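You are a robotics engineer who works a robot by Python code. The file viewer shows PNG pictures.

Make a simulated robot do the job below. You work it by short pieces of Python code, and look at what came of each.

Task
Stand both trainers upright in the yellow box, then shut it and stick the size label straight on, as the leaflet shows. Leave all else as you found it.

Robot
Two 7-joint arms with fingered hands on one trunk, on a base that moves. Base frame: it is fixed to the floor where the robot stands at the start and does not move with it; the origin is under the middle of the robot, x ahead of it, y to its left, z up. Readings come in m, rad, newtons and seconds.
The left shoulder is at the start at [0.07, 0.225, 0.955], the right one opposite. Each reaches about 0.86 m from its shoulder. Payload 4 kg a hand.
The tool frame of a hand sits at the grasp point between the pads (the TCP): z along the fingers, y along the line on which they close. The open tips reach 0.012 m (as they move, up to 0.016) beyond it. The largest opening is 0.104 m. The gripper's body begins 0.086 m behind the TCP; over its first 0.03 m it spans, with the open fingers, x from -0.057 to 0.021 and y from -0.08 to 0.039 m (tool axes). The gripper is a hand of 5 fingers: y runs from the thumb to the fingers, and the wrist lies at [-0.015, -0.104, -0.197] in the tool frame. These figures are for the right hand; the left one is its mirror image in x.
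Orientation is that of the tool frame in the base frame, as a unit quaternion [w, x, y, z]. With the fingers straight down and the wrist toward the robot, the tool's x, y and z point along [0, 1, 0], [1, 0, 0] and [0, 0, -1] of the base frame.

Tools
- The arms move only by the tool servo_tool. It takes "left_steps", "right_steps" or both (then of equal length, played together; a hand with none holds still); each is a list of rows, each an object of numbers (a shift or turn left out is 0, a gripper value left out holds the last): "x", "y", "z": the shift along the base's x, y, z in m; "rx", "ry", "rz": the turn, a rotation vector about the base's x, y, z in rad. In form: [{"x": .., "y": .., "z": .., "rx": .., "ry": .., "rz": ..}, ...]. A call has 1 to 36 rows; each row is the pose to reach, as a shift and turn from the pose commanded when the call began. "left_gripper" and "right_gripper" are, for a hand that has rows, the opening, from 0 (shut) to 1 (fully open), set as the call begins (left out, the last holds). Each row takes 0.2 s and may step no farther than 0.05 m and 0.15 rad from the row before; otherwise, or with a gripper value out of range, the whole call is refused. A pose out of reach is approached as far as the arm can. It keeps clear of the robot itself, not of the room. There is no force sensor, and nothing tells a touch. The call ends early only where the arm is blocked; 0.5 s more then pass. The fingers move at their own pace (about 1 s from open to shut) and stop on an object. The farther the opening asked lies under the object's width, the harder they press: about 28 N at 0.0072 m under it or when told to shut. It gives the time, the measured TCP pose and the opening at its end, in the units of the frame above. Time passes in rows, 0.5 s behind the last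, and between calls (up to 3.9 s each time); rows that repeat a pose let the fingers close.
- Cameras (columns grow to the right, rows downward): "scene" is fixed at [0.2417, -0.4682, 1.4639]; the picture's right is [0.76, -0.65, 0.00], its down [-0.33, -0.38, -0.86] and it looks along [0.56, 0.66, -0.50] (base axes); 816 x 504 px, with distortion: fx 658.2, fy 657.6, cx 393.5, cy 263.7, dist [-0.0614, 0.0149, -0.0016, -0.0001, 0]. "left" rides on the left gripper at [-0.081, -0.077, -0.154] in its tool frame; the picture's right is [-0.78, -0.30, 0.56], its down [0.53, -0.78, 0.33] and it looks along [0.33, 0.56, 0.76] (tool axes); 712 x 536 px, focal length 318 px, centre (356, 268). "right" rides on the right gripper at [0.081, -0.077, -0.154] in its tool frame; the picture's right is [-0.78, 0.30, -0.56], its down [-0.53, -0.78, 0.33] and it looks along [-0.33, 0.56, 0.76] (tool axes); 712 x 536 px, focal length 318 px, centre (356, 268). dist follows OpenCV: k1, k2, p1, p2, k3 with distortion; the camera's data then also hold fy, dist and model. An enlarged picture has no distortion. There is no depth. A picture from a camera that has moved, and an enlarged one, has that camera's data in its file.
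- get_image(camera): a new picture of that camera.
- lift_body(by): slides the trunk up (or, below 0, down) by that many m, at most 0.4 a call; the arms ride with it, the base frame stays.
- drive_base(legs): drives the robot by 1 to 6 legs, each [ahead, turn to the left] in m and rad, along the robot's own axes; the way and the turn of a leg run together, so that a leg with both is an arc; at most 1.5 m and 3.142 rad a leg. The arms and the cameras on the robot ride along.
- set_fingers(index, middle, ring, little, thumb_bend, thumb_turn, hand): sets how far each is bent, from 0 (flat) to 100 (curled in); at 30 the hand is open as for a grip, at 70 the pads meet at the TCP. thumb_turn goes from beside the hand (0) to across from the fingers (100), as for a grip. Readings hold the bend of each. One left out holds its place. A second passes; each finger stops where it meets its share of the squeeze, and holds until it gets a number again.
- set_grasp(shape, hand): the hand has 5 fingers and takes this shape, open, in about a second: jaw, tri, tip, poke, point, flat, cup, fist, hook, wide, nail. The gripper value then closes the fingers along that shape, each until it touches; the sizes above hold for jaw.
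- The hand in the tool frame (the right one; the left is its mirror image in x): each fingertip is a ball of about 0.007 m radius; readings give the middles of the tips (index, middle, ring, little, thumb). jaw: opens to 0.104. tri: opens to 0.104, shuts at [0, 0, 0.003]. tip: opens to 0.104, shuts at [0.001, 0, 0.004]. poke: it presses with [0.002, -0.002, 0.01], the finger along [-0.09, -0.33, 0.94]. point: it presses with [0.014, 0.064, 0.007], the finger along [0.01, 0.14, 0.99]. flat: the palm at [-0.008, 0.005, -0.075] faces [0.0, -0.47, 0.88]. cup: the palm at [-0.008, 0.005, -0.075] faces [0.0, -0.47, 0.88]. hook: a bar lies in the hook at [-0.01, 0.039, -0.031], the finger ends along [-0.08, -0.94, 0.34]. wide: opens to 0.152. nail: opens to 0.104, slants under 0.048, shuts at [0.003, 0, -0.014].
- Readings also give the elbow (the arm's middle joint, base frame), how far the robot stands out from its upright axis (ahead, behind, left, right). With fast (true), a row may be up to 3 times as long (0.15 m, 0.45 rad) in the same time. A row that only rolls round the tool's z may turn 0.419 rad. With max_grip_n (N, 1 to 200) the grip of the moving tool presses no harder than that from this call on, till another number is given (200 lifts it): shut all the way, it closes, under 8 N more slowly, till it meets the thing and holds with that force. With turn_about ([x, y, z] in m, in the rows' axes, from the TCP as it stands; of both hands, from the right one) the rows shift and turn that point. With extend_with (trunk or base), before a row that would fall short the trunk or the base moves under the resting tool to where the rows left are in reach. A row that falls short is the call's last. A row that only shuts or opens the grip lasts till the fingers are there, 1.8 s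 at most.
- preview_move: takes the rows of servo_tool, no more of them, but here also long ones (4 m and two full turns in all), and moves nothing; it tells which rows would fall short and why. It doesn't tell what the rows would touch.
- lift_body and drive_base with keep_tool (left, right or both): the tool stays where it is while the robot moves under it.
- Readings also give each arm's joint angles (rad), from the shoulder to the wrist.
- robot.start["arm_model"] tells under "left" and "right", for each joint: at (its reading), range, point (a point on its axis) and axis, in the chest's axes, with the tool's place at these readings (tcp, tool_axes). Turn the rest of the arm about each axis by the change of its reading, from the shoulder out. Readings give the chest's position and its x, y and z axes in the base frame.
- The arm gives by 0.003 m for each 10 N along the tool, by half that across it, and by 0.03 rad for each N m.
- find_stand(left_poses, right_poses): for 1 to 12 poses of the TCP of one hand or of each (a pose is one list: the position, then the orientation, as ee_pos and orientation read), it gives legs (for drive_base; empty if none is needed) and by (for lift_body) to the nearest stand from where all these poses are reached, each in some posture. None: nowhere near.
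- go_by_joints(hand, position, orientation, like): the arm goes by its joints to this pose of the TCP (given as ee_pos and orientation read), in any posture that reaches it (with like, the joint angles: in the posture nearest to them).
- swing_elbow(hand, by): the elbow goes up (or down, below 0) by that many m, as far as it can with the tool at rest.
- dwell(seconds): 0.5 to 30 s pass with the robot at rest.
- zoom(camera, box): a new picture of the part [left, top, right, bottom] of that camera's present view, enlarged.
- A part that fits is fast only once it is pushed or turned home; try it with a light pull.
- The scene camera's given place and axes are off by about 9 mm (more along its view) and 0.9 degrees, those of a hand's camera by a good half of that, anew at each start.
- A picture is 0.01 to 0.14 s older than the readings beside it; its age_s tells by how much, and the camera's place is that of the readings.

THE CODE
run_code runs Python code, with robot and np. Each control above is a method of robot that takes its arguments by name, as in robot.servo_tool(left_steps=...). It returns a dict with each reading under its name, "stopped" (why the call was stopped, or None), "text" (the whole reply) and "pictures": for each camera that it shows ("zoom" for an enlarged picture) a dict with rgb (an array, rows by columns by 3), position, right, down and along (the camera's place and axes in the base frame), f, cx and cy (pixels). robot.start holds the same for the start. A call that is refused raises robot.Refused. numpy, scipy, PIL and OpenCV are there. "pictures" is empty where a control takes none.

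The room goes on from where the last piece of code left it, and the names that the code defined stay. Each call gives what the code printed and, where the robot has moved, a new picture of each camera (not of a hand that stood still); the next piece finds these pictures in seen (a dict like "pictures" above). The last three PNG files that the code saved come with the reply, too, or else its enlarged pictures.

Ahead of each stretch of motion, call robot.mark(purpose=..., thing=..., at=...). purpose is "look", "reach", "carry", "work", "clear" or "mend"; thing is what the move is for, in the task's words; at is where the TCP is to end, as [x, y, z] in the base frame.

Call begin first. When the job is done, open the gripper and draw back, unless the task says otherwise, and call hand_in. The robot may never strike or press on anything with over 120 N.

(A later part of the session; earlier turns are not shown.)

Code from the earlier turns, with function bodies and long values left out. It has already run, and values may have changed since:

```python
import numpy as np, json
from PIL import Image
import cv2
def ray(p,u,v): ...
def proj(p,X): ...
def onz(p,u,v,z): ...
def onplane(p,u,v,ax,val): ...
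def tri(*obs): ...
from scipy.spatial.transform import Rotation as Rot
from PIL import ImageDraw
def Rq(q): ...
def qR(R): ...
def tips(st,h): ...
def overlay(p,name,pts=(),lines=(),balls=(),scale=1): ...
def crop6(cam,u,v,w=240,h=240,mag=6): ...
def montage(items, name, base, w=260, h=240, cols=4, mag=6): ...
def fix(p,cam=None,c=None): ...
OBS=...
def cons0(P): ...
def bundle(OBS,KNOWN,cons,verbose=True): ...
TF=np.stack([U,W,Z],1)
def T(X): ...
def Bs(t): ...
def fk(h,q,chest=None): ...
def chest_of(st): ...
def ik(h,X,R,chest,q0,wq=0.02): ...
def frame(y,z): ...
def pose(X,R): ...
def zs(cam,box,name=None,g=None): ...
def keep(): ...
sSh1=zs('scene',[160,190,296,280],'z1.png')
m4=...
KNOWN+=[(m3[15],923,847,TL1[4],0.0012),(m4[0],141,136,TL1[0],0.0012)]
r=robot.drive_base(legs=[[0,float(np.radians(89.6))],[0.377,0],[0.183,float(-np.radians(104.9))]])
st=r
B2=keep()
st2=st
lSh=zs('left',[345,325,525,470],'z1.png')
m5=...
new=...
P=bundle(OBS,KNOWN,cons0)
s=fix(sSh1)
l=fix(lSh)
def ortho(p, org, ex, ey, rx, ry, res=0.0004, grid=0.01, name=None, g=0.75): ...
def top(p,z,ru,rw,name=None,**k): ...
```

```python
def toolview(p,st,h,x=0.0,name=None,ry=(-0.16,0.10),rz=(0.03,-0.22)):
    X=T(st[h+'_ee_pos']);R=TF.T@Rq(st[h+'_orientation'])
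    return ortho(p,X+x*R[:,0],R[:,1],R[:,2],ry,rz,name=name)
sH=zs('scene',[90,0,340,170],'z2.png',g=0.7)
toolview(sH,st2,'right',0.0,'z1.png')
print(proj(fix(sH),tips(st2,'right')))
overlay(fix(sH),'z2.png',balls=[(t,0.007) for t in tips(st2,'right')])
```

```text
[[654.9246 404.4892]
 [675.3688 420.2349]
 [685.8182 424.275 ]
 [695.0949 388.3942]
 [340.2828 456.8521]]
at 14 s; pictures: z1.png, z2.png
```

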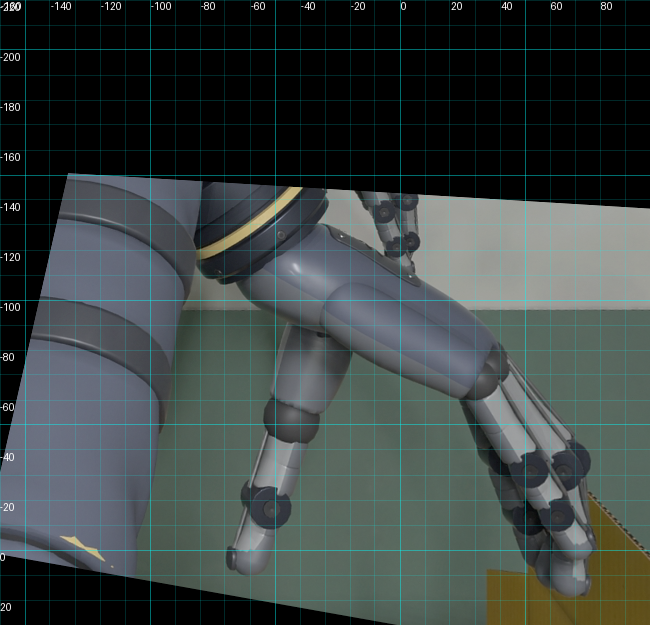

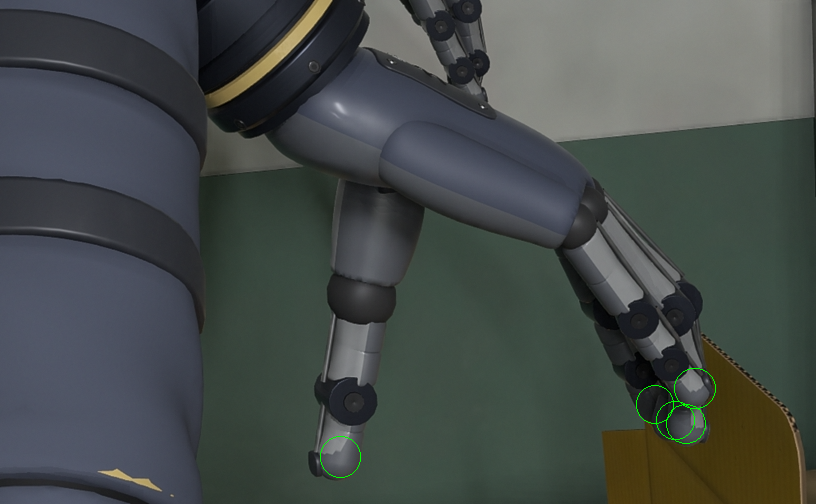

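```python
from scipy.spatial.transform import Slerp
from scipy.ndimage import gaussian_filter1d
CMD={}
def meas(st,h): return T(st[h+'_ee_pos']),TF.T@Rq(st[h+'_orientation'])
def sync(st,hs=('left','right')):
    for h in hs: CMD[h]=meas(st,h)
sync(st)
def RZ(d): return Rot.from_rotvec([0,0,np.radians(d)]).as_matrix()
def RX(d): return Rot.from_rotvec([np.radians(d),0,0]).as_matrix()
def RY(d): return Rot.from_rotvec([0,np.radians(d),0]).as_matrix()
DOWN=frame([1,0,0],[0,0,-1])   # table frame: fingers ahead, pointing down
def plan(start,wps,v=0.04,w=0.125,rnd=0.6,acc=0.45,n=None):
    """start,(X,R[,v]) in table frame -> list of poses, one per row"""
    Xs=[np.array(start[0],float)];Rs=[start[1]];S=[0.]
    for wp in wps:
        X=np.array(wp[0],float);R=wp[1];vv=wp[2] if len(wp)>2 else v
        d=max(np.linalg.norm(X-Xs[-1])/vv,Rot.from_matrix(R@Rs[-1].T).magnitude()/(w*min(1,vv/v*1.5)),1e-3)
        Xs.append(X);Rs.append(R);S.append(S[-1]+d)
    S=np.array(S);ds=0.02;N=max(int(S[-1]/ds),10)+1;s=np.linspace(0,S[-1],N)
    Xd=np.stack([np.interp(s,S,np.array(Xs)[:,k]) for k in range(3)],1)
    Q=Slerp(S,Rot.from_matrix(np.array(Rs)))(s).as_quat()
    for i in range(1,N):
        if Q[i]@Q[i-1]<0: Q[i]*=-1
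    A=np.hstack([Xd,Q])
    if rnd>0 and len(wps)>1:
        m=N-1;Ap=np.vstack([2*A[0]-A[m:0:-1],A,2*A[-1]-A[-2::-1]])
        A=gaussian_filter1d(Ap,rnd/ds,axis=0,mode='nearest')[m:m+N]
    L=S[-1];ta=min(1/acc,np.sqrt(L/acc));vm=acc*ta;Tt=L/vm+ta
    nn=n or max(int(np.ceil(Tt)),1);t=np.arange(1,nn+1)/nn*Tt
    ss=np.where(t<ta,0.5*acc*t*t,np.where(t>Tt-ta,L-0.5*acc*(Tt-t)**2,0.5*acc*ta*ta+vm*(t-ta)))
    out=[]
    for x in ss:
        a=np.array([np.interp(x,s,A[:,k]) for k in range(7)]);out.append((a[:3],Rot.from_quat(a[3:]).as_matrix()))
    out[-1]=(Xs[-1],Rs[-1])
    return out
def rows(h,poses):
    X0,R0=CMD[h];o=[]
    for X,R in poses:
        d=TF@(np.array(X)-X0);rv=TF@Rot.from_matrix(R@R0.T).as_rotvec()
        o.append(dict(zip(('x','y','z','rx','ry','rz'),[round(float(a),5) for a in (*d,*rv)])))
    return o
def pad(L,R):
    n=max(len(L or []),len(R or []))
    f=lambda p:None if p is None else list(p)+[p[-1]]*(n-len(p))
    return f(L),f(R)
def prev(L=None,R=None):
    L,R=pad(L,R);k={}
    if L:k['left_steps']=rows('left',L)
    if R:k['right_steps']=rows('right',R)
    print(len(L or R),'rows:',robot.preview_move(**k)['text'])
def show(st,hs=('left','right')):
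    for h in hs:
        X,R=meas(st,h)
        print(h,'tcp',X,'err',((X-CMD[h][0])*1000).round(1),'rot',np.degrees(Rot.from_matrix(R@CMD[h][1].T).as_rotvec()).round(1),'w',st[h+'_gripper_width'],'bend',st[h+'_bend'],'\n   q',st[h+'_joint angles'],'elbow',T(st[h+'_elbow']))
def go(L=None,R=None,lg=None,rg=None,**kw):
    global st
    L,R=pad(L,R);k=dict(kw)
    if L:k['left_steps']=rows('left',L)
    if R:k['right_steps']=rows('right',R)
    if lg is not None:k['left_gripper']=lg
    if rg is not None:k['right_gripper']=rg
    r=robot.servo_tool(**k);st=r
    if L:CMD['left']=L[-1]
    if R:CMD['right']=R[-1]
    extra=[l for l in r['text'].split('\n') if not l.startswith(('left_','right_','chest','trunk','robot x','stands'))]
    print(extra,'stopped:',r['stopped'],'chest z',r['chest position'][2])
    show(r,[h for h,p in(('left',L),('right',R)) if p])
    return r
def mark(p,thing,X): robot.mark(purpose=p,thing=thing,at=[round(float(v),4) for v in Bs(X)])
def chestT(st):
    c,A=chest_of(st);return T(c),TF.T@A
def simq(h,poses,q=None,every=3):
    q=np.array(st[h+'_joint angles']) if q is None else q
    for i,(X,R) in enumerate(poses):
        q,e,er,pts=ik(h,X,R,chestT(st),q)
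        if i%every==0 or i==len(poses)-1: print(i,X,q.round(2),round(e,4),round(er,3),'elb',pts[3].round(3),'wr',pts[5].round(3))
    return q
G1=np.array([0.508,0.777,0.808]);RG1=RZ(-103.5)@DOWN
p1=plan(CMD['left'],[(G1+[0,0,0.13],RG1),(G1,RG1,0.03)])
prev(L=p1);simq('left',p1)
```

```text
22 rows: every row is in reach
left fingertips at the last pose, as now bent (base frame): [[0.662, 0.567, 0.806], [0.676, 0.558, 0.805], [0.69, 0.549, 0.809], [0.705, 0.544, 0.828], [0.723, 0.667, 0.807]]
0 [0.5167 0.6932 1.2473] [ 1.62  0.65 -0.81  1.82  1.18 -1.99  0.88] 0.0 0.0 elb [0.332 0.92  1.231] wr [0.412 0.71  1.445]
3 [0.5152 0.7079 1.193 ] [ 1.43  0.79 -0.74  1.91  1.28 -1.78  0.58] 0.0 0.0 elb [0.303 0.955 1.184] wr [0.421 0.756 1.39 ]
6 [0.5134 0.7247 1.1309] [ 1.21  0.9  -0.68  1.9   1.43 -1.58  0.15] 0.0 0.0 elb [0.268 0.98  1.143] wr [0.442 0.803 1.328]
9 [0.5117 0.7415 1.0689] [ 1.04  0.94 -0.65  1.81  1.59 -1.49 -0.34] 0.0 0.0 elb [0.246 0.988 1.114] wr [0.473 0.84  1.266]
12 [0.5099 0.7584 1.0068] [ 0.95  0.91 -0.66  1.65  1.7  -1.54 -0.83] 0.0 0.0 elb [0.243 0.981 1.092] wr [0.508 0.864 1.204]
15 [0.5083 0.7745 0.9438] [ 0.91  0.84 -0.72  1.46  1.73 -1.66 -1.28] 0.0 0.0 elb [0.253 0.966 1.074] wr [0.542 0.874 1.141]
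18 [0.508 0.777 0.861] [ 0.81  0.79 -0.77  1.35  1.67 -1.58 -1.47] 0.0 0.0 elb [0.247 0.954 1.047] wr [0.547 0.875 1.058]
21 [0.508 0.777 0.808] [ 0.76  0.75 -0.79  1.25  1.64 -1.51 -1.57] 0.0 0.0 elb [0.245 0.943 1.03 ] wr [0.547 0.875 1.005]
at 14 s; pictures: scene
```

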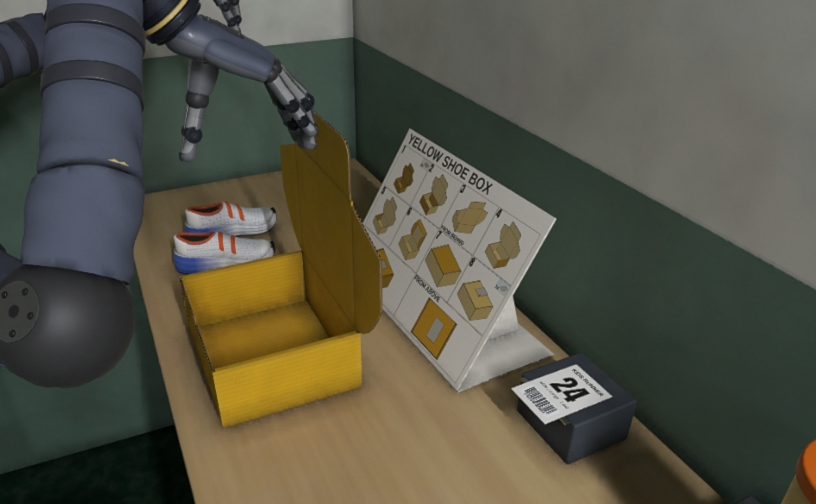

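```python
lFl=zs('left',[430,110,630,310]);rFl=zs('right',[0,0,340,300]);sFl=zs('scene',[270,85,400,345])
a=ortho(lFl,[0.6272,0,0],[0,1,0],[0,0,1],(0.69,0.46),(0.87,1.21),res=0.0005,g=0.6)
b=ortho(rFl,[0.6272,0,0],[0,1,0],[0,0,1],(0.46,0.22),(0.87,1.21),res=0.0005,g=0.6)
im=Image.new('RGB',(a.width+b.width,a.height));im.paste(a,(0,0));im.paste(b,(a.width,0));im.save('z1.png')
sFr=zs('scene',[165,260,260,430],'z2.png',g=0.7)
ortho(sFr,[0.4158,0,0],[0,1,0],[0,0,1],(0.60,0.30),(0.77,0.90),res=0.0005,g=0.6,name='z3.png')
```

```text
at 14 s; pictures: z1.png, z2.png, z3.png
```

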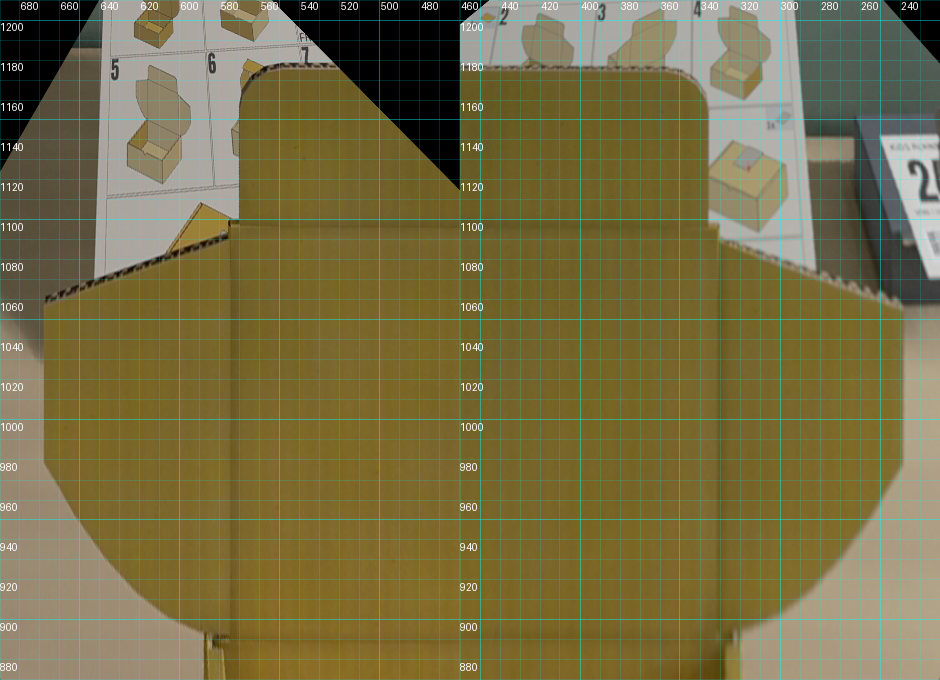

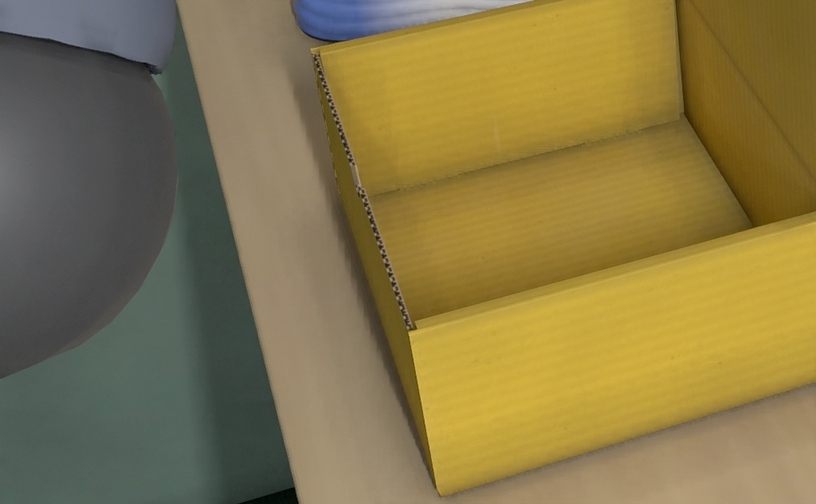

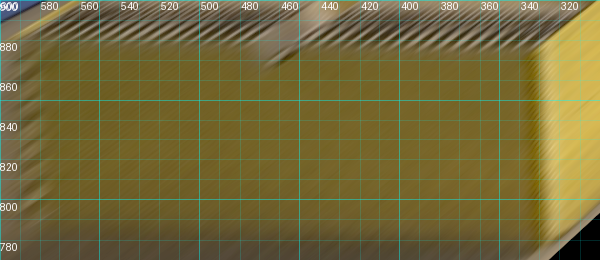

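```python
mark('reach','first trainer',G1)
go(L=p1,lg=0.9)
z=zs('scene',[150,150,330,300],'z1.png',g=0.8)
```

```text
['time: 19.2', "left joints allow a turn about the tool's z of: [1.745, -3.142]"] stopped: None chest z 1.2038
left tcp [0.5059 0.7778 0.8091] err [-2.1  0.8  1.1] rot [ 0.   0.  -0.2] w 0.0933 bend [34.0, 34.0, 34.0, 35.0, 34.0, 98.0] 
   q [0.812, 0.789, -0.911, 1.255, 1.719, -1.457, -1.576] elbow [0.2449 0.9514 1.0459]
at 19 s; pictures: scene, left, z1.png
```

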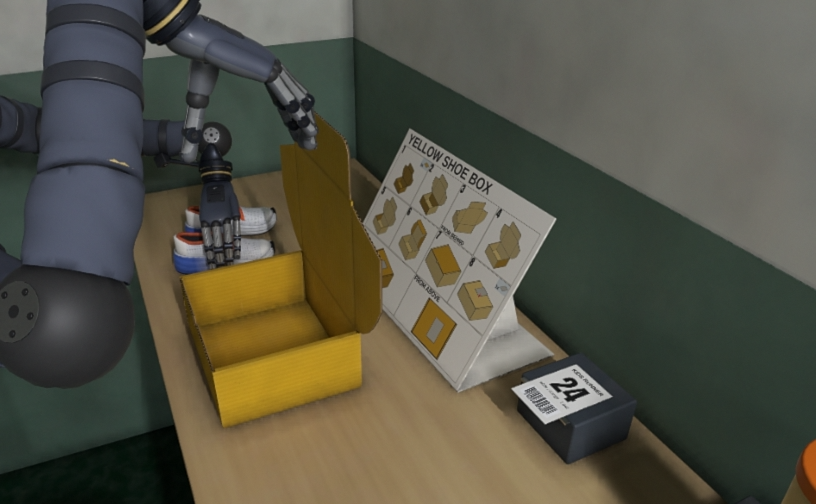

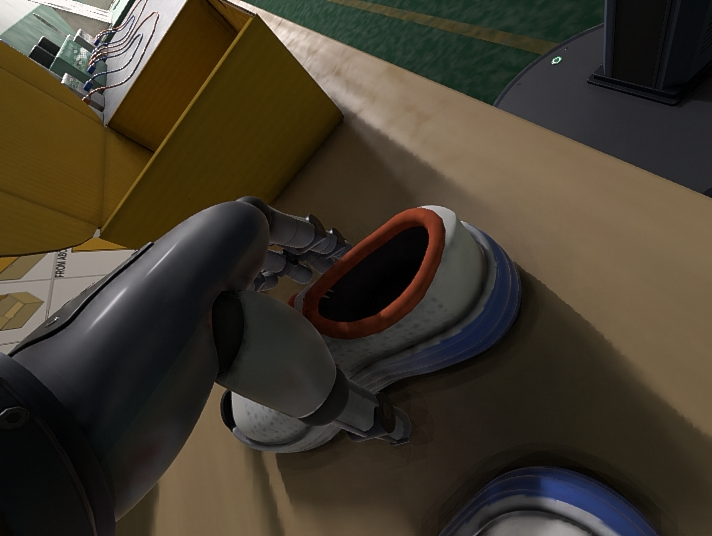

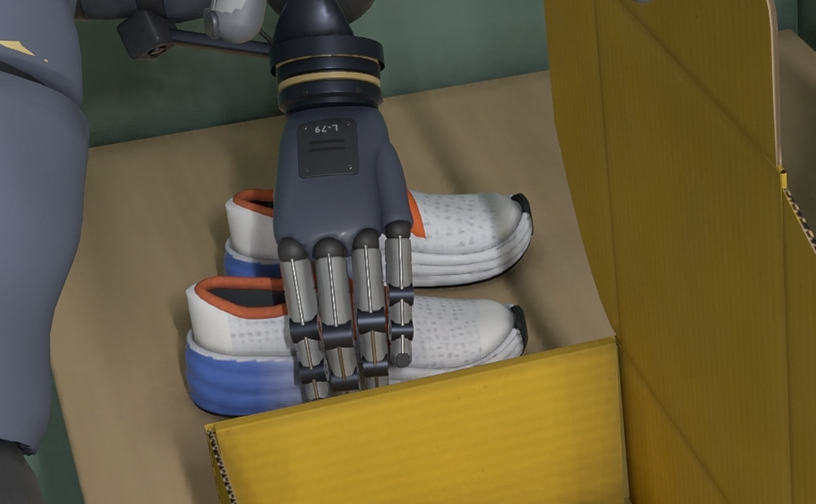

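```python
B3=keep();st3=st
mark('reach','first trainer',G1)
go(L=[CMD['left']],lg=0.0,max_grip_n=14)
print(st['left_fingertips'])
z=zs('scene',[150,150,330,300],'z1.png',g=0.8)
```

```text
['time: 21.3', "left joints allow a turn about the tool's z of: [1.745, -3.142]"] stopped: None chest z 1.2038
left tcp [0.5059 0.7778 0.8095] err [-2.1  0.8  1.5] rot [ 0.1  0.  -0.1] w 0.0523 bend [52.0, 51.0, 49.0, 56.0, 49.0, 100.0] 
   q [0.812, 0.789, -0.909, 1.257, 1.719, -1.457, -1.574] elbow [0.247  0.9515 1.0452]
[[-0.006, 0.0314, 0.0039], [0.0102, 0.032, 0.0032], [0.0269, 0.0339, -0.0007], [0.0432, 0.0274, -0.0114], [-0.0005, -0.0369, 0.0023]]
at 21 s; pictures: scene, left, z1.png
```

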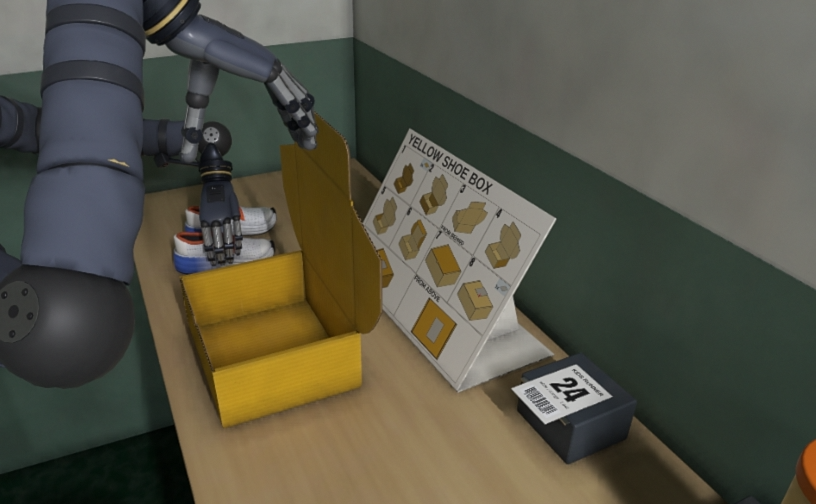

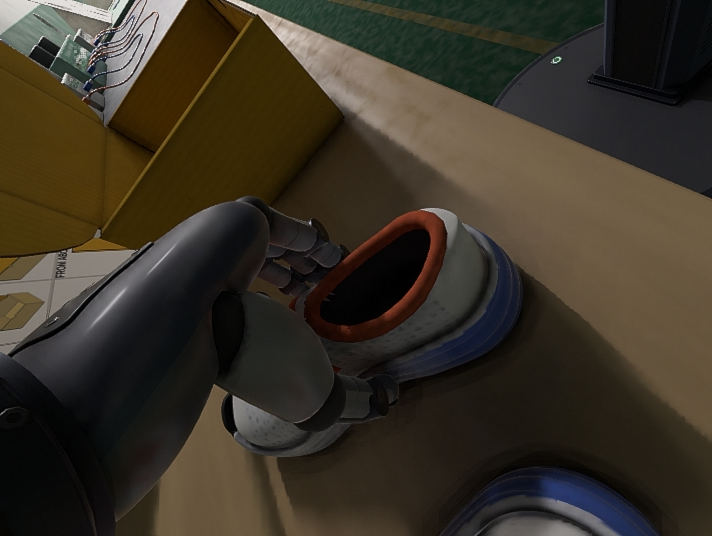

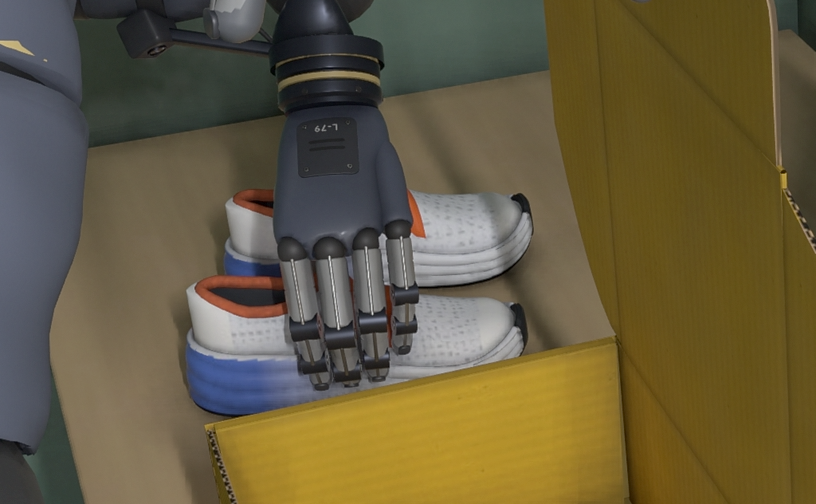

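```python
H1=np.array([0.560,0.436,0.94])
p=plan(CMD['left'],[(G1+[0,0,0.10],RZ(8)@RG1,0.03),([0.51,0.69,0.955],RZ(-28)@DOWN),([0.545,0.49,0.955],DOWN),(H1,DOWN)])
prev(L=p)
# toe and heel path check
for X,R in p[::2]: print(X.round(3),'toe',(X+R@[0.118,0,0.02]).round(3),'heel',(X+R@[-0.081,0,0.027]).round(3))
mark('carry','first trainer',[0.565,0.436,0.813])
go(L=p)
z1=zs('scene',[150,130,380,380],'z1.png',g=0.8);z2=zs('right',[0,100,260,410],'z2.png',g=0.7)
```

```text
22 rows: every row is in reach
left fingertips at the last pose, as now bent (base frame): [[0.683, 0.259, 0.937], [0.689, 0.275, 0.937], [0.695, 0.29, 0.941], [0.693, 0.307, 0.953], [0.619, 0.282, 0.938]]
[0.508 0.777 0.814] toe [0.623 0.75  0.794] heel [0.429 0.795 0.787]
[0.508 0.777 0.863] toe [0.625 0.758 0.843] heel [0.428 0.79  0.836]
[0.508 0.772 0.908] toe [0.626 0.768 0.888] heel [0.427 0.775 0.881]
[0.509 0.755 0.92 ] toe [0.624 0.779 0.9  ] heel [0.429 0.738 0.893]
[0.509 0.737 0.93 ] toe [0.615 0.788 0.91 ] heel [0.436 0.702 0.903]
[0.509 0.719 0.939] toe [0.6   0.794 0.919] heel [0.447 0.667 0.912]
[0.51  0.701 0.949] toe [0.58  0.796 0.929] heel [0.462 0.635 0.922]
[0.516 0.658 0.955] toe [0.563 0.766 0.935] heel [0.483 0.584 0.928]
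[0.529 0.582 0.955] toe [0.555 0.697 0.935] heel [0.511 0.503 0.928]
[0.543 0.505 0.954] toe [0.548 0.623 0.934] heel [0.539 0.424 0.927]
[0.558 0.444 0.942] toe [0.558 0.562 0.922] heel [0.558 0.363 0.915]
['time: 26.2', "left joints allow a turn about the tool's z of: [2.443, -1.396]"] stopped: None chest z 1.2014
left tcp [0.5607 0.4367 0.9434] err [0.7 0.7 3.4] rot [-0.   0.2 -0.2] w 0.0 bend [70.0, 71.0, 71.0, 71.0, 71.0, 100.0] 
   q [1.056, 0.061, -1.141, 1.569, 0.407, -1.677, 1.14] elbow [0.355  0.7313 1.0477]
at 26 s; pictures: scene, left, z1.png, z2.png
```

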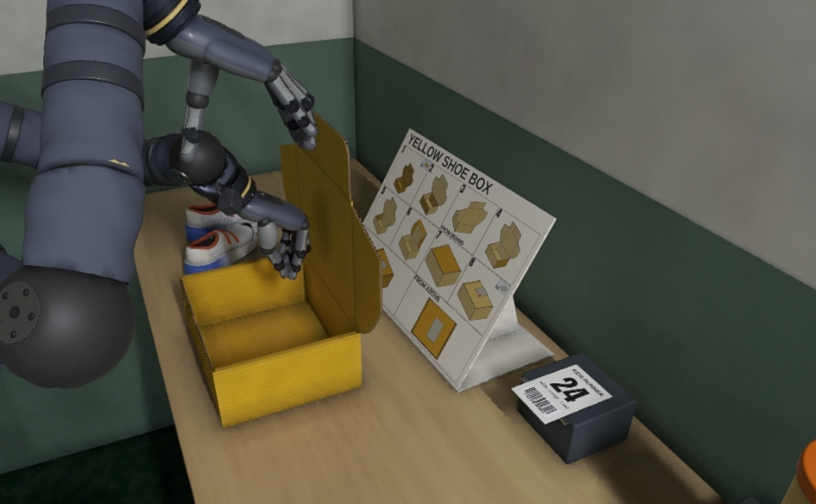

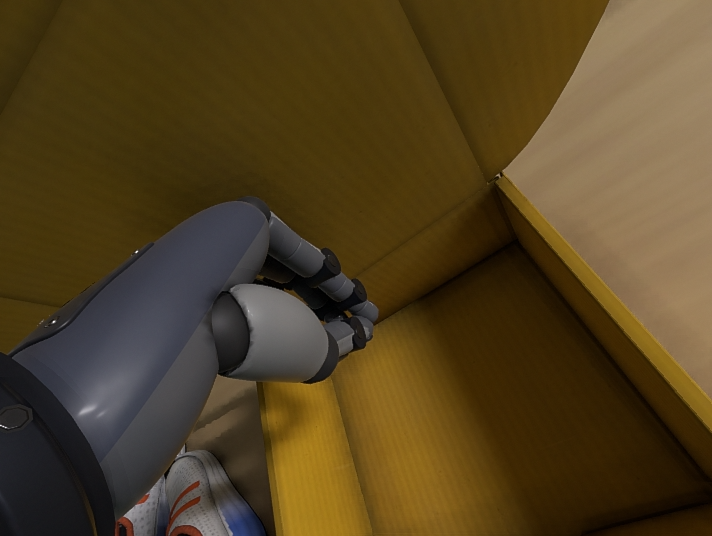

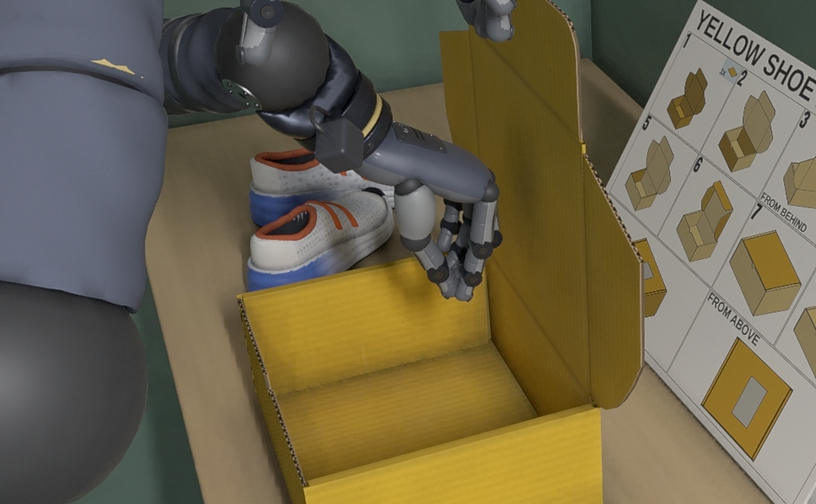

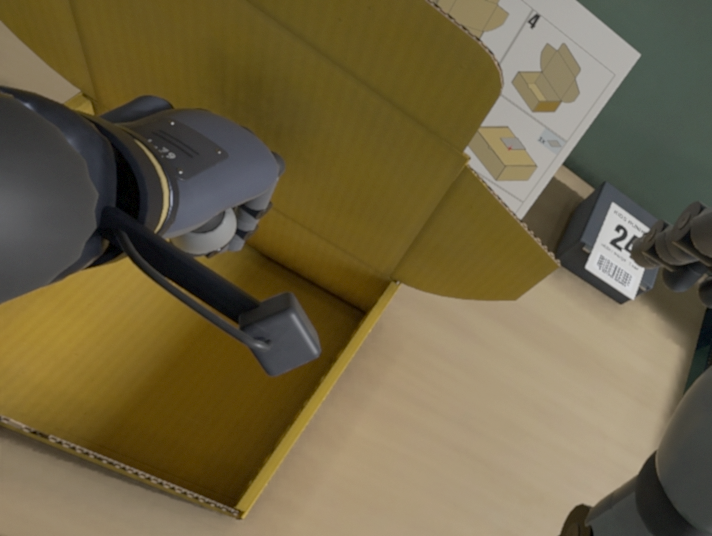

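```python
B4=keep();st4=st
sSh2=zs('scene',[160,190,296,280],'z1.png',g=0.8)
lSh2=zs('left',[100,410,280,536],'z2.png',g=0.7)
Image.fromarray(np.clip((B3['left']['rgb']/255.)**0.6*255,0,255).astype(np.uint8)).crop((200,180,560,480)).resize((1080,900),Image.LANCZOS).save('z3.png')
print(st['text'])
```

```text
time: 26.2
left_ee_pos: [0.6561, 0.2733, 0.9434]
left_orientation: [-0.001, 0.796, 0.605, -0.001]
left_gripper_width: 0.0
left_shape: jaw
left_bend: [70.0, 71.0, 71.0, 71.0, 71.0, 100.0]
left_fingertips: [[-0.0068, 0.0049, 0.0041], [0.011, 0.0025, 0.0027], [0.0272, 0.0033, 0.0006], [0.0411, 0.0064, -0.0118], [-0.0007, -0.0024, 0.0018]]
left_joint angles: [1.056, 0.061, -1.141, 1.569, 0.407, -1.677, 1.14]
left_elbow: [0.5354, 0.6117, 1.0477]
right_ee_pos: [0.5295, 0.1108, 1.2261]
right_orientation: [0.0, 0.791, 0.611, 0.0]
right_gripper_width: 0.1037
right_shape: jaw
right_bend: [30.0, 30.0, 30.0, 30.0, 30.0, 97.0]
right_fingertips: [[0.0061, 0.0575, 0.0029], [-0.0107, 0.0596, 0.0037], [-0.0277, 0.0579, -0.0008], [-0.0419, 0.0574, -0.0188], [0.0001, -0.0588, 0.0022]]
right_joint angles: [1.485, 0.874, -0.656, 1.997, 1.26, -2.014, 0.841]
right_elbow: [0.2941, -0.0471, 1.1992]
left joints allow a turn about the tool's z of: [2.443, -1.396]
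trunk travel left (down, up): [-0.698, 0.242]
robot x, y, heading: [0.1279, 0.484, -0.256]
stands out: [0.608, 0.27, 0.308, 0.552]
chest position: [0.1284, 0.4823, 1.2014]
chest axes: [[0.9677, -0.2522, -0.0001], [0.2522, 0.9677, 0.0002], [0.0, -0.0003, 1.0]]
at 26 s; pictures: z1.png, z2.png, z3.png
```

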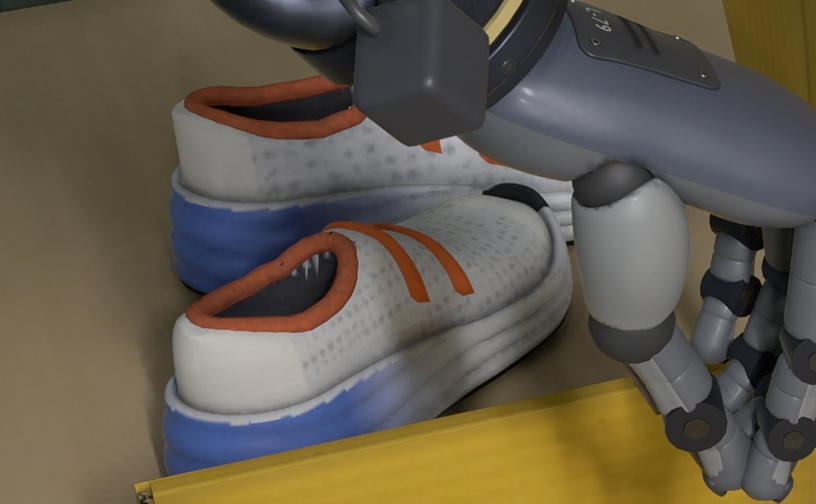

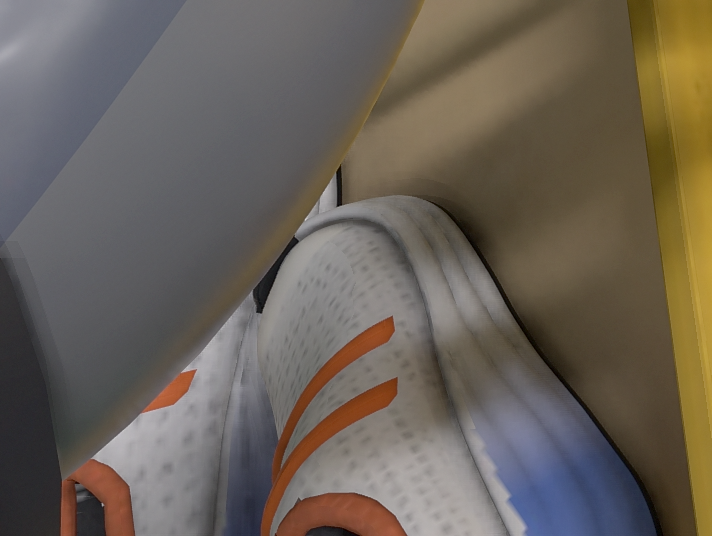

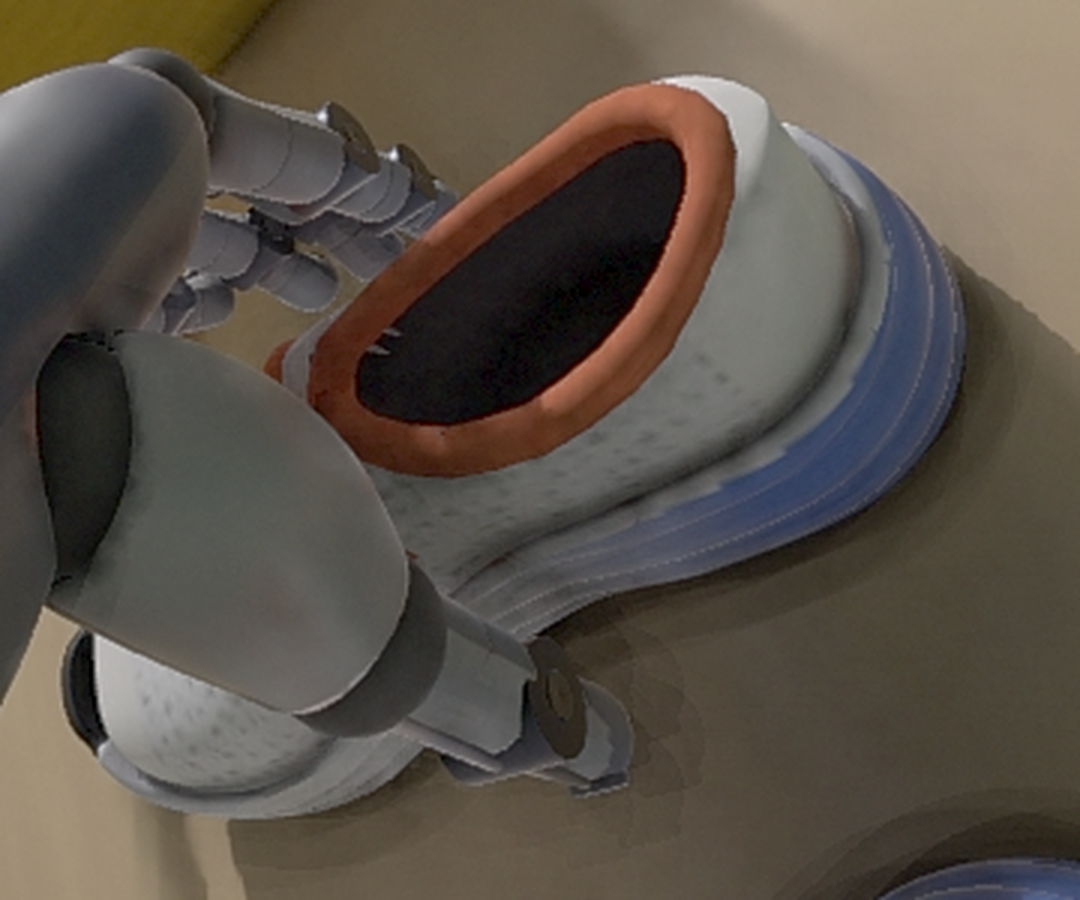

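```python
s=fix(sSh2);l=fix(lSh2)
for n,o in {'s1 stripeA end':((s,465,293),(l,393,329)),'s1 stripeB end':((s,421,301),(l,397,391)),'s1 toe':((s,518,188),(l,272,272))}.items():
    X,e=tri(*o);print(n,X@TF,e)
for n,(u,v,z) in {'s1 heel collar':(196,322,0.8544),'s1 tongue':(335,237,0.8553),'s1 toe':(518,188,0.8236),'s1 A':(465,293,0.8169),'s1 B':(421,301,0.8237),'s2 heel collar':(190,103,0.855),'s2 B':(432,152,0.8244)}.items(): print(n,T(onz(s,u,v,z)))
top(sSh2,0.783,(0.40,0.68),(0.66,0.97),'z1.png')
top(lSh2,0.783,(0.40,0.68),(0.66,0.97),'z2.png')
top(B3['left'],0.783,(0.40,0.68),(0.70,0.97),'z3.png',g=0.55)
```

```text
s1 stripeA end [0.5509 0.7589 0.833 ] [0.0, 0.0]
s1 stripeB end [0.5341 0.7505 0.8378] [0.0003, 0.0003]
s1 toe [0.5685 0.7391 0.8799] [0.0018, 0.0018]
s1 heel collar [0.4562 0.7376 0.8544]
s1 tongue [0.5117 0.7774 0.8553]
s1 toe [0.5921 0.8489 0.8236]
s1 A [0.5562 0.7882 0.8169]
s1 B [0.5381 0.7765 0.8237]
s2 heel collar [0.4848 0.9077 0.855 ]
s2 B [0.5691 0.8908 0.8244]
at 26 s; pictures: z1.png, z2.png, z3.png
```

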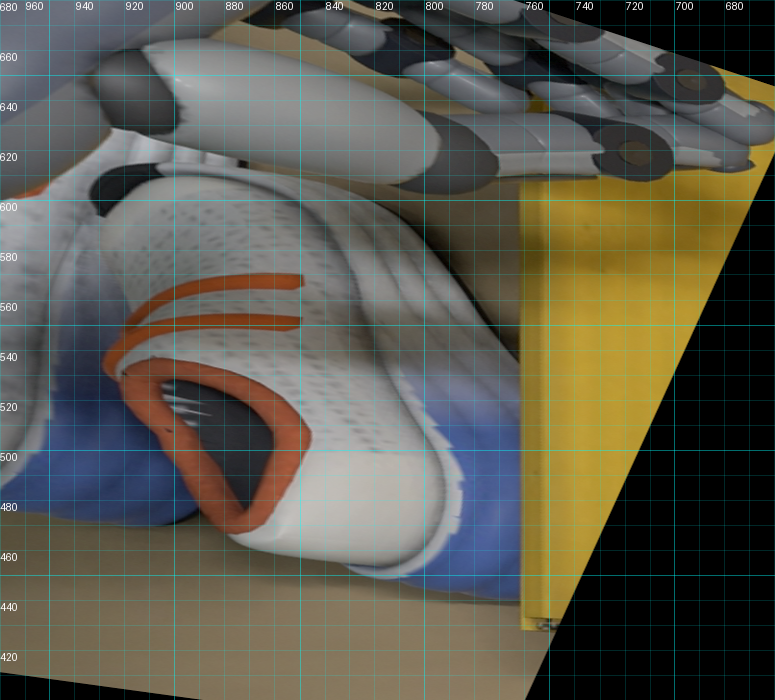

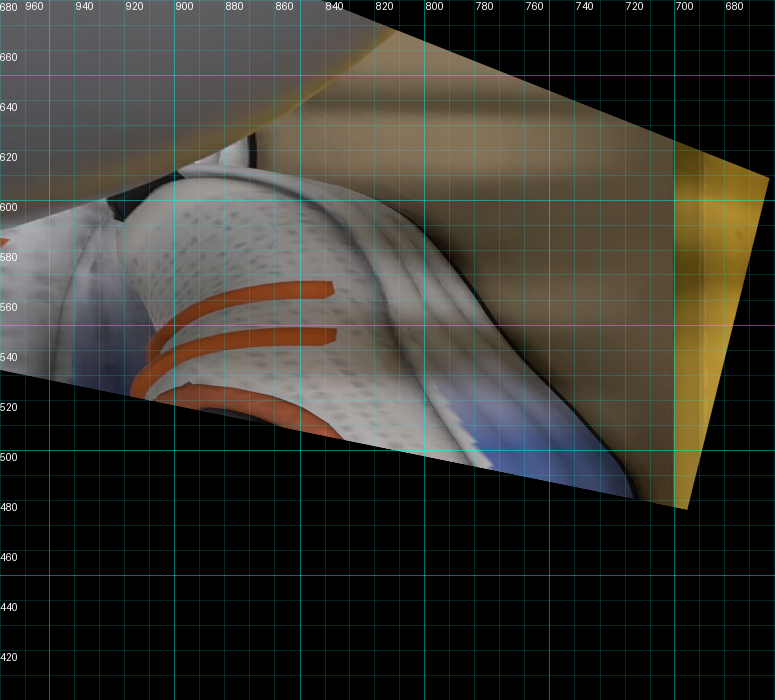

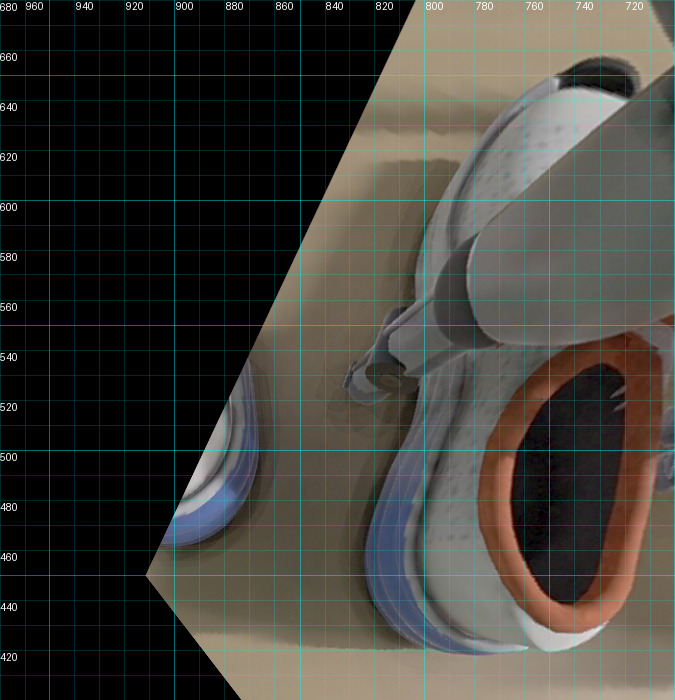

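```python
G1=np.array([0.521,0.7887,0.798]);RG1=RZ(-50)@DOWN
p=plan(CMD['left'],[([0.52,0.53,0.95],RZ(-10)@DOWN),([0.519,0.775,0.925],RG1),(G1+[0,0,0.07],RG1,0.03),(G1,RG1,0.025)])
prev(L=p)
mark('mend','first trainer',G1)
go(L=p,lg=0.85)
z1=zs('scene',[150,150,330,300],'z1.png',g=0.8);z2=zs('left',[220,160,580,480],'z2.png',g=0.6)
print(st['left_fingertips'])
```

```text
16 rows: every row is in reach
left fingertips at the last pose, as now bent (base frame): [[0.707, 0.616, 0.795], [0.722, 0.625, 0.796], [0.736, 0.632, 0.798], [0.751, 0.635, 0.811], [0.71, 0.625, 0.797]]
['time: 29.8', "left joints allow a turn about the tool's z of: [2.618, -2.269]"] stopped: None chest z 1.2038
left tcp [0.5234 0.7893 0.7987] err [2.4 0.6 0.7] rot [-0.2  0.  -0.1] w 0.0865 bend [36.0, 36.0, 36.0, 39.0, 37.0, 98.0] 
   q [0.656, 1.004, -0.944, 1.578, 1.47, -0.819, -0.585] elbow [0.1878 0.9961 1.0588]
[[-0.0061, 0.051, 0.0041], [0.0105, 0.051, 0.0034], [0.0272, 0.0511, 0.0008], [0.0419, 0.0476, -0.0145], [-0.0001, -0.0512, 0.0036]]
at 30 s; pictures: scene, left, z1.png, z2.png
```

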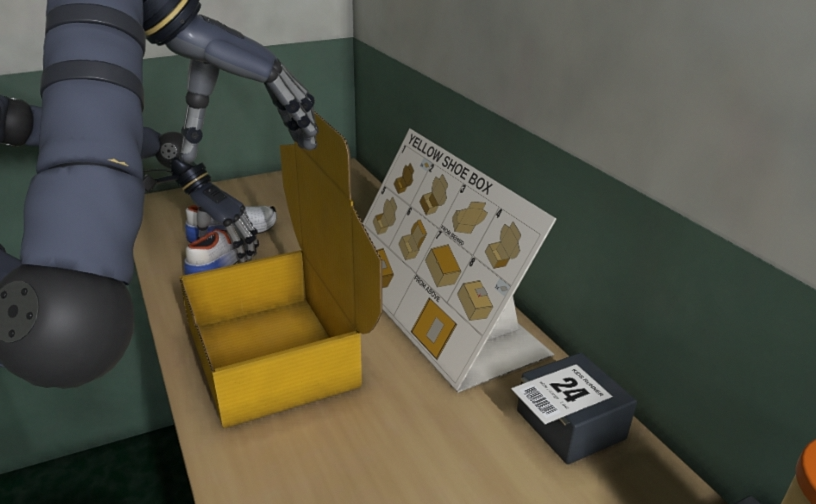

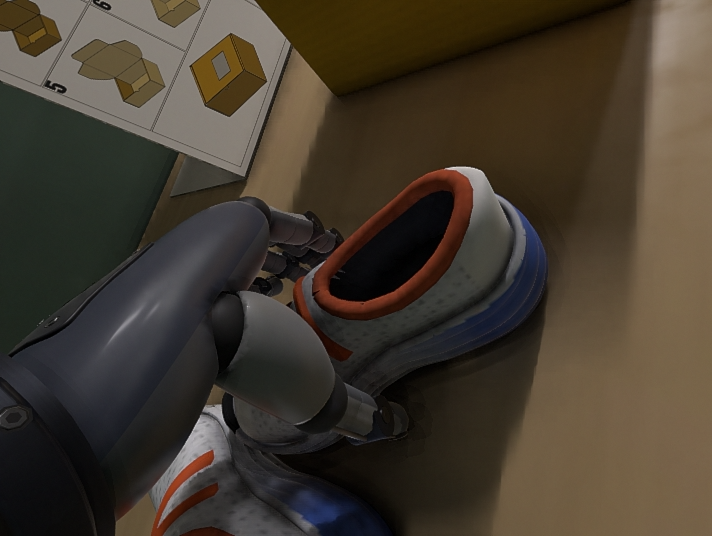

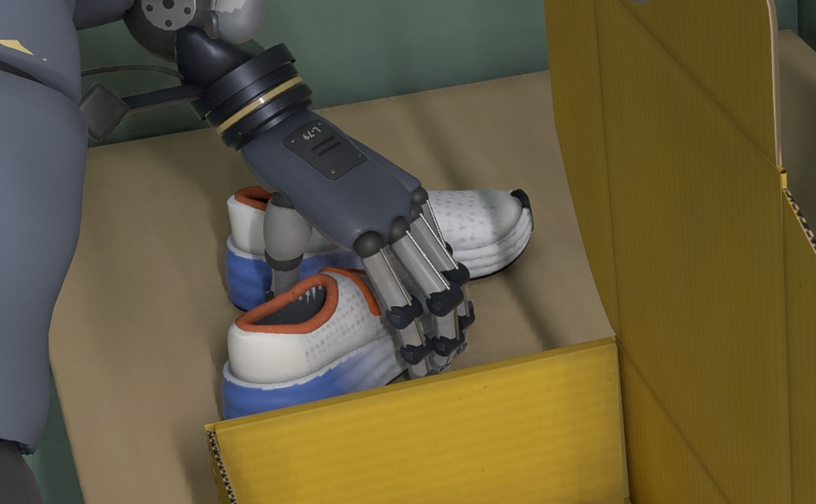

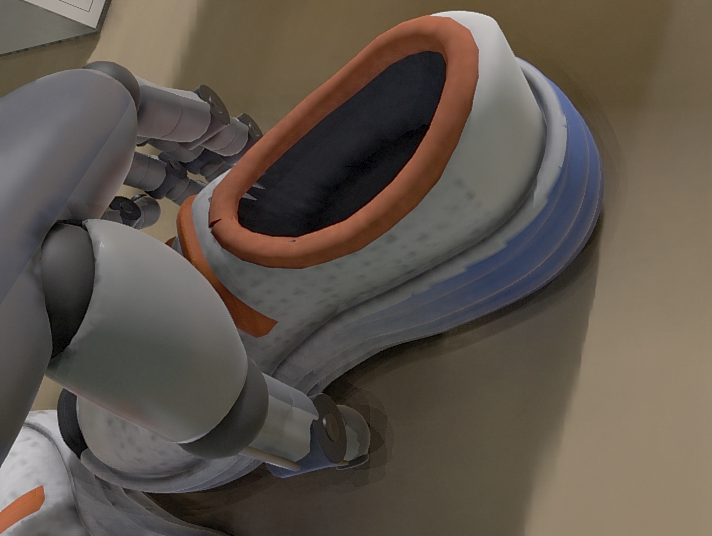

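```python
zFin=zs('left',[150,10,300,135],'z3.png',g=0.6)
B5=keep();st5=st
mark('reach','first trainer',G1)
st=robot.set_fingers(hand='left',index=56,middle=56,ring=44,little=44,thumb_bend=56)
show(st,['left']);print(st['left_fingertips'],st['stopped'])
z2=zs('left',[220,160,580,480],'z2.png',g=0.6)
```

```text
left tcp [0.5226 0.788  0.7999] err [ 1.6 -0.7  1.9] rot [ 0.   0.  -0.1] w 0.0602 bend [44.0, 44.0, 44.0, 44.0, 43.0, 98.0] 
   q [0.658, 1.004, -0.944, 1.58, 1.468, -0.82, -0.585] elbow [0.1893 0.9957 1.0621]
[[-0.0065, 0.0401, 0.0049], [0.012, 0.0412, 0.0044], [0.0264, 0.0413, -0.0006], [0.0425, 0.0425, -0.0125], [-0.0039, -0.0349, 0.0038]] None
at 31 s; pictures: scene, left, z3.png, z2.png
```

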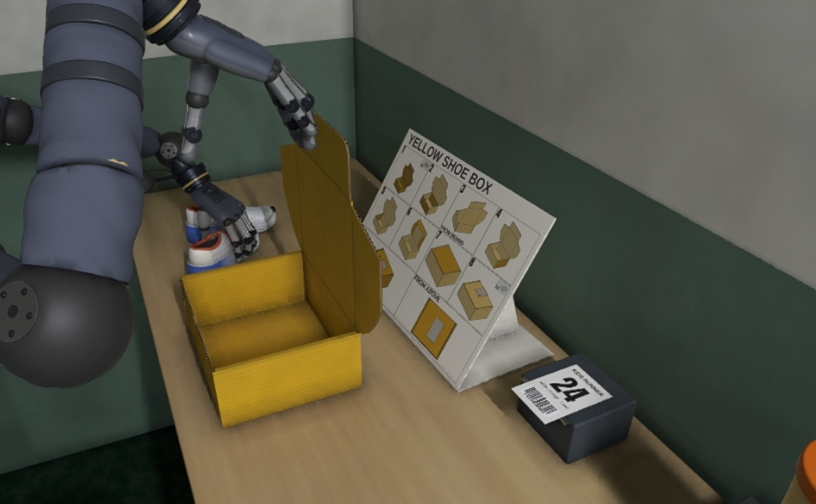

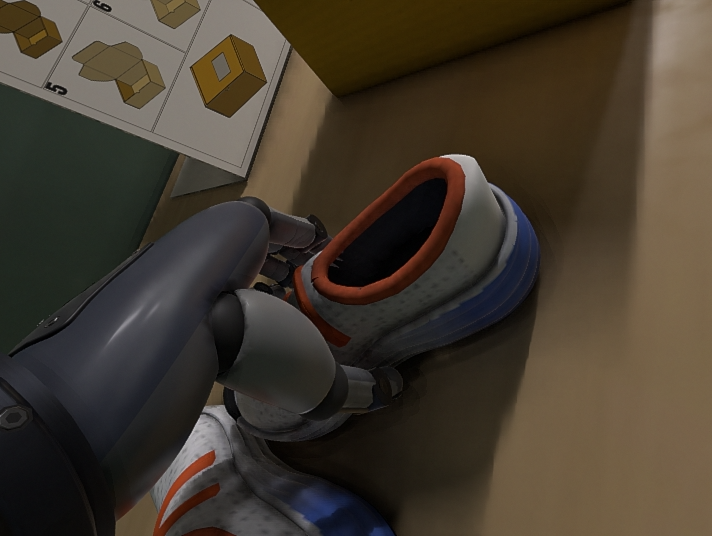

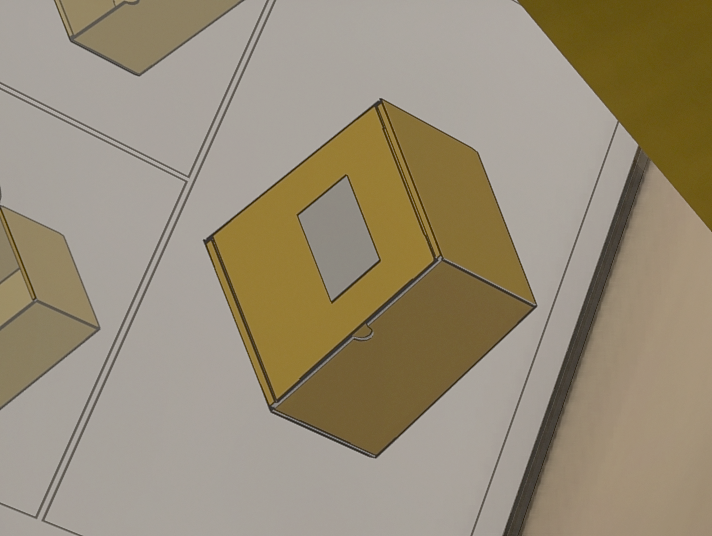

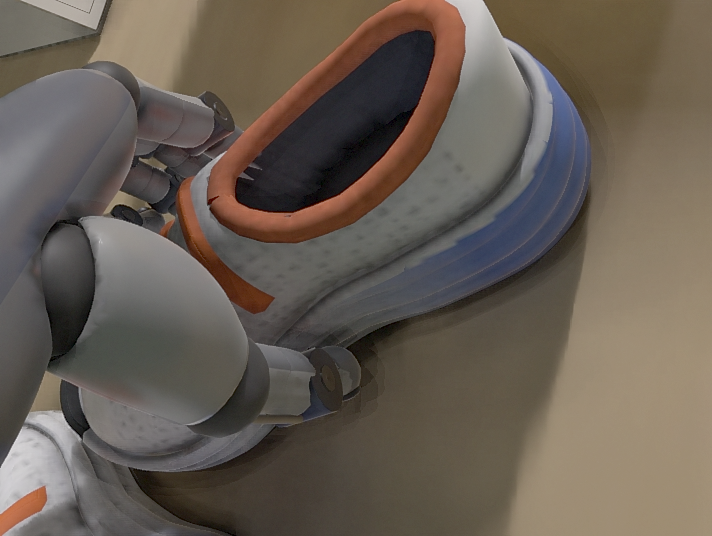

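```python
B6=keep();zA6=z2
mark('carry','first trainer',[0.479,0.449,0.803])
p=plan(CMD['left'],[(G1+[-0.003,-0.006,0.035],RG1,0.015)])
go(L=p);print(st['left_fingertips'])
z2=zs('left',[220,160,580,480],'z2.png',g=0.6);z1=zs('scene',[150,150,330,300],'z1.png',g=0.8)
```

```text
['time: 32.4', "left joints allow a turn about the tool's z of: [2.618, -2.094]"] stopped: None chest z 1.2038
left tcp [0.5184 0.7831 0.8343] err [0.4 0.4 1.3] rot [-0.1 -0.1  0. ] w 0.06 bend [44.0, 44.0, 44.0, 44.0, 42.0, 98.0] 
   q [0.691, 1.044, -0.927, 1.669, 1.45, -0.869, -0.497] elbow [0.1837 1.0004 1.0736]
[[-0.0065, 0.0401, 0.0049], [0.012, 0.0412, 0.0044], [0.0264, 0.0413, -0.0006], [0.0425, 0.0425, -0.0125], [-0.0039, -0.0351, 0.0048]]
at 32 s; pictures: scene, left, z2.png, z1.png
```

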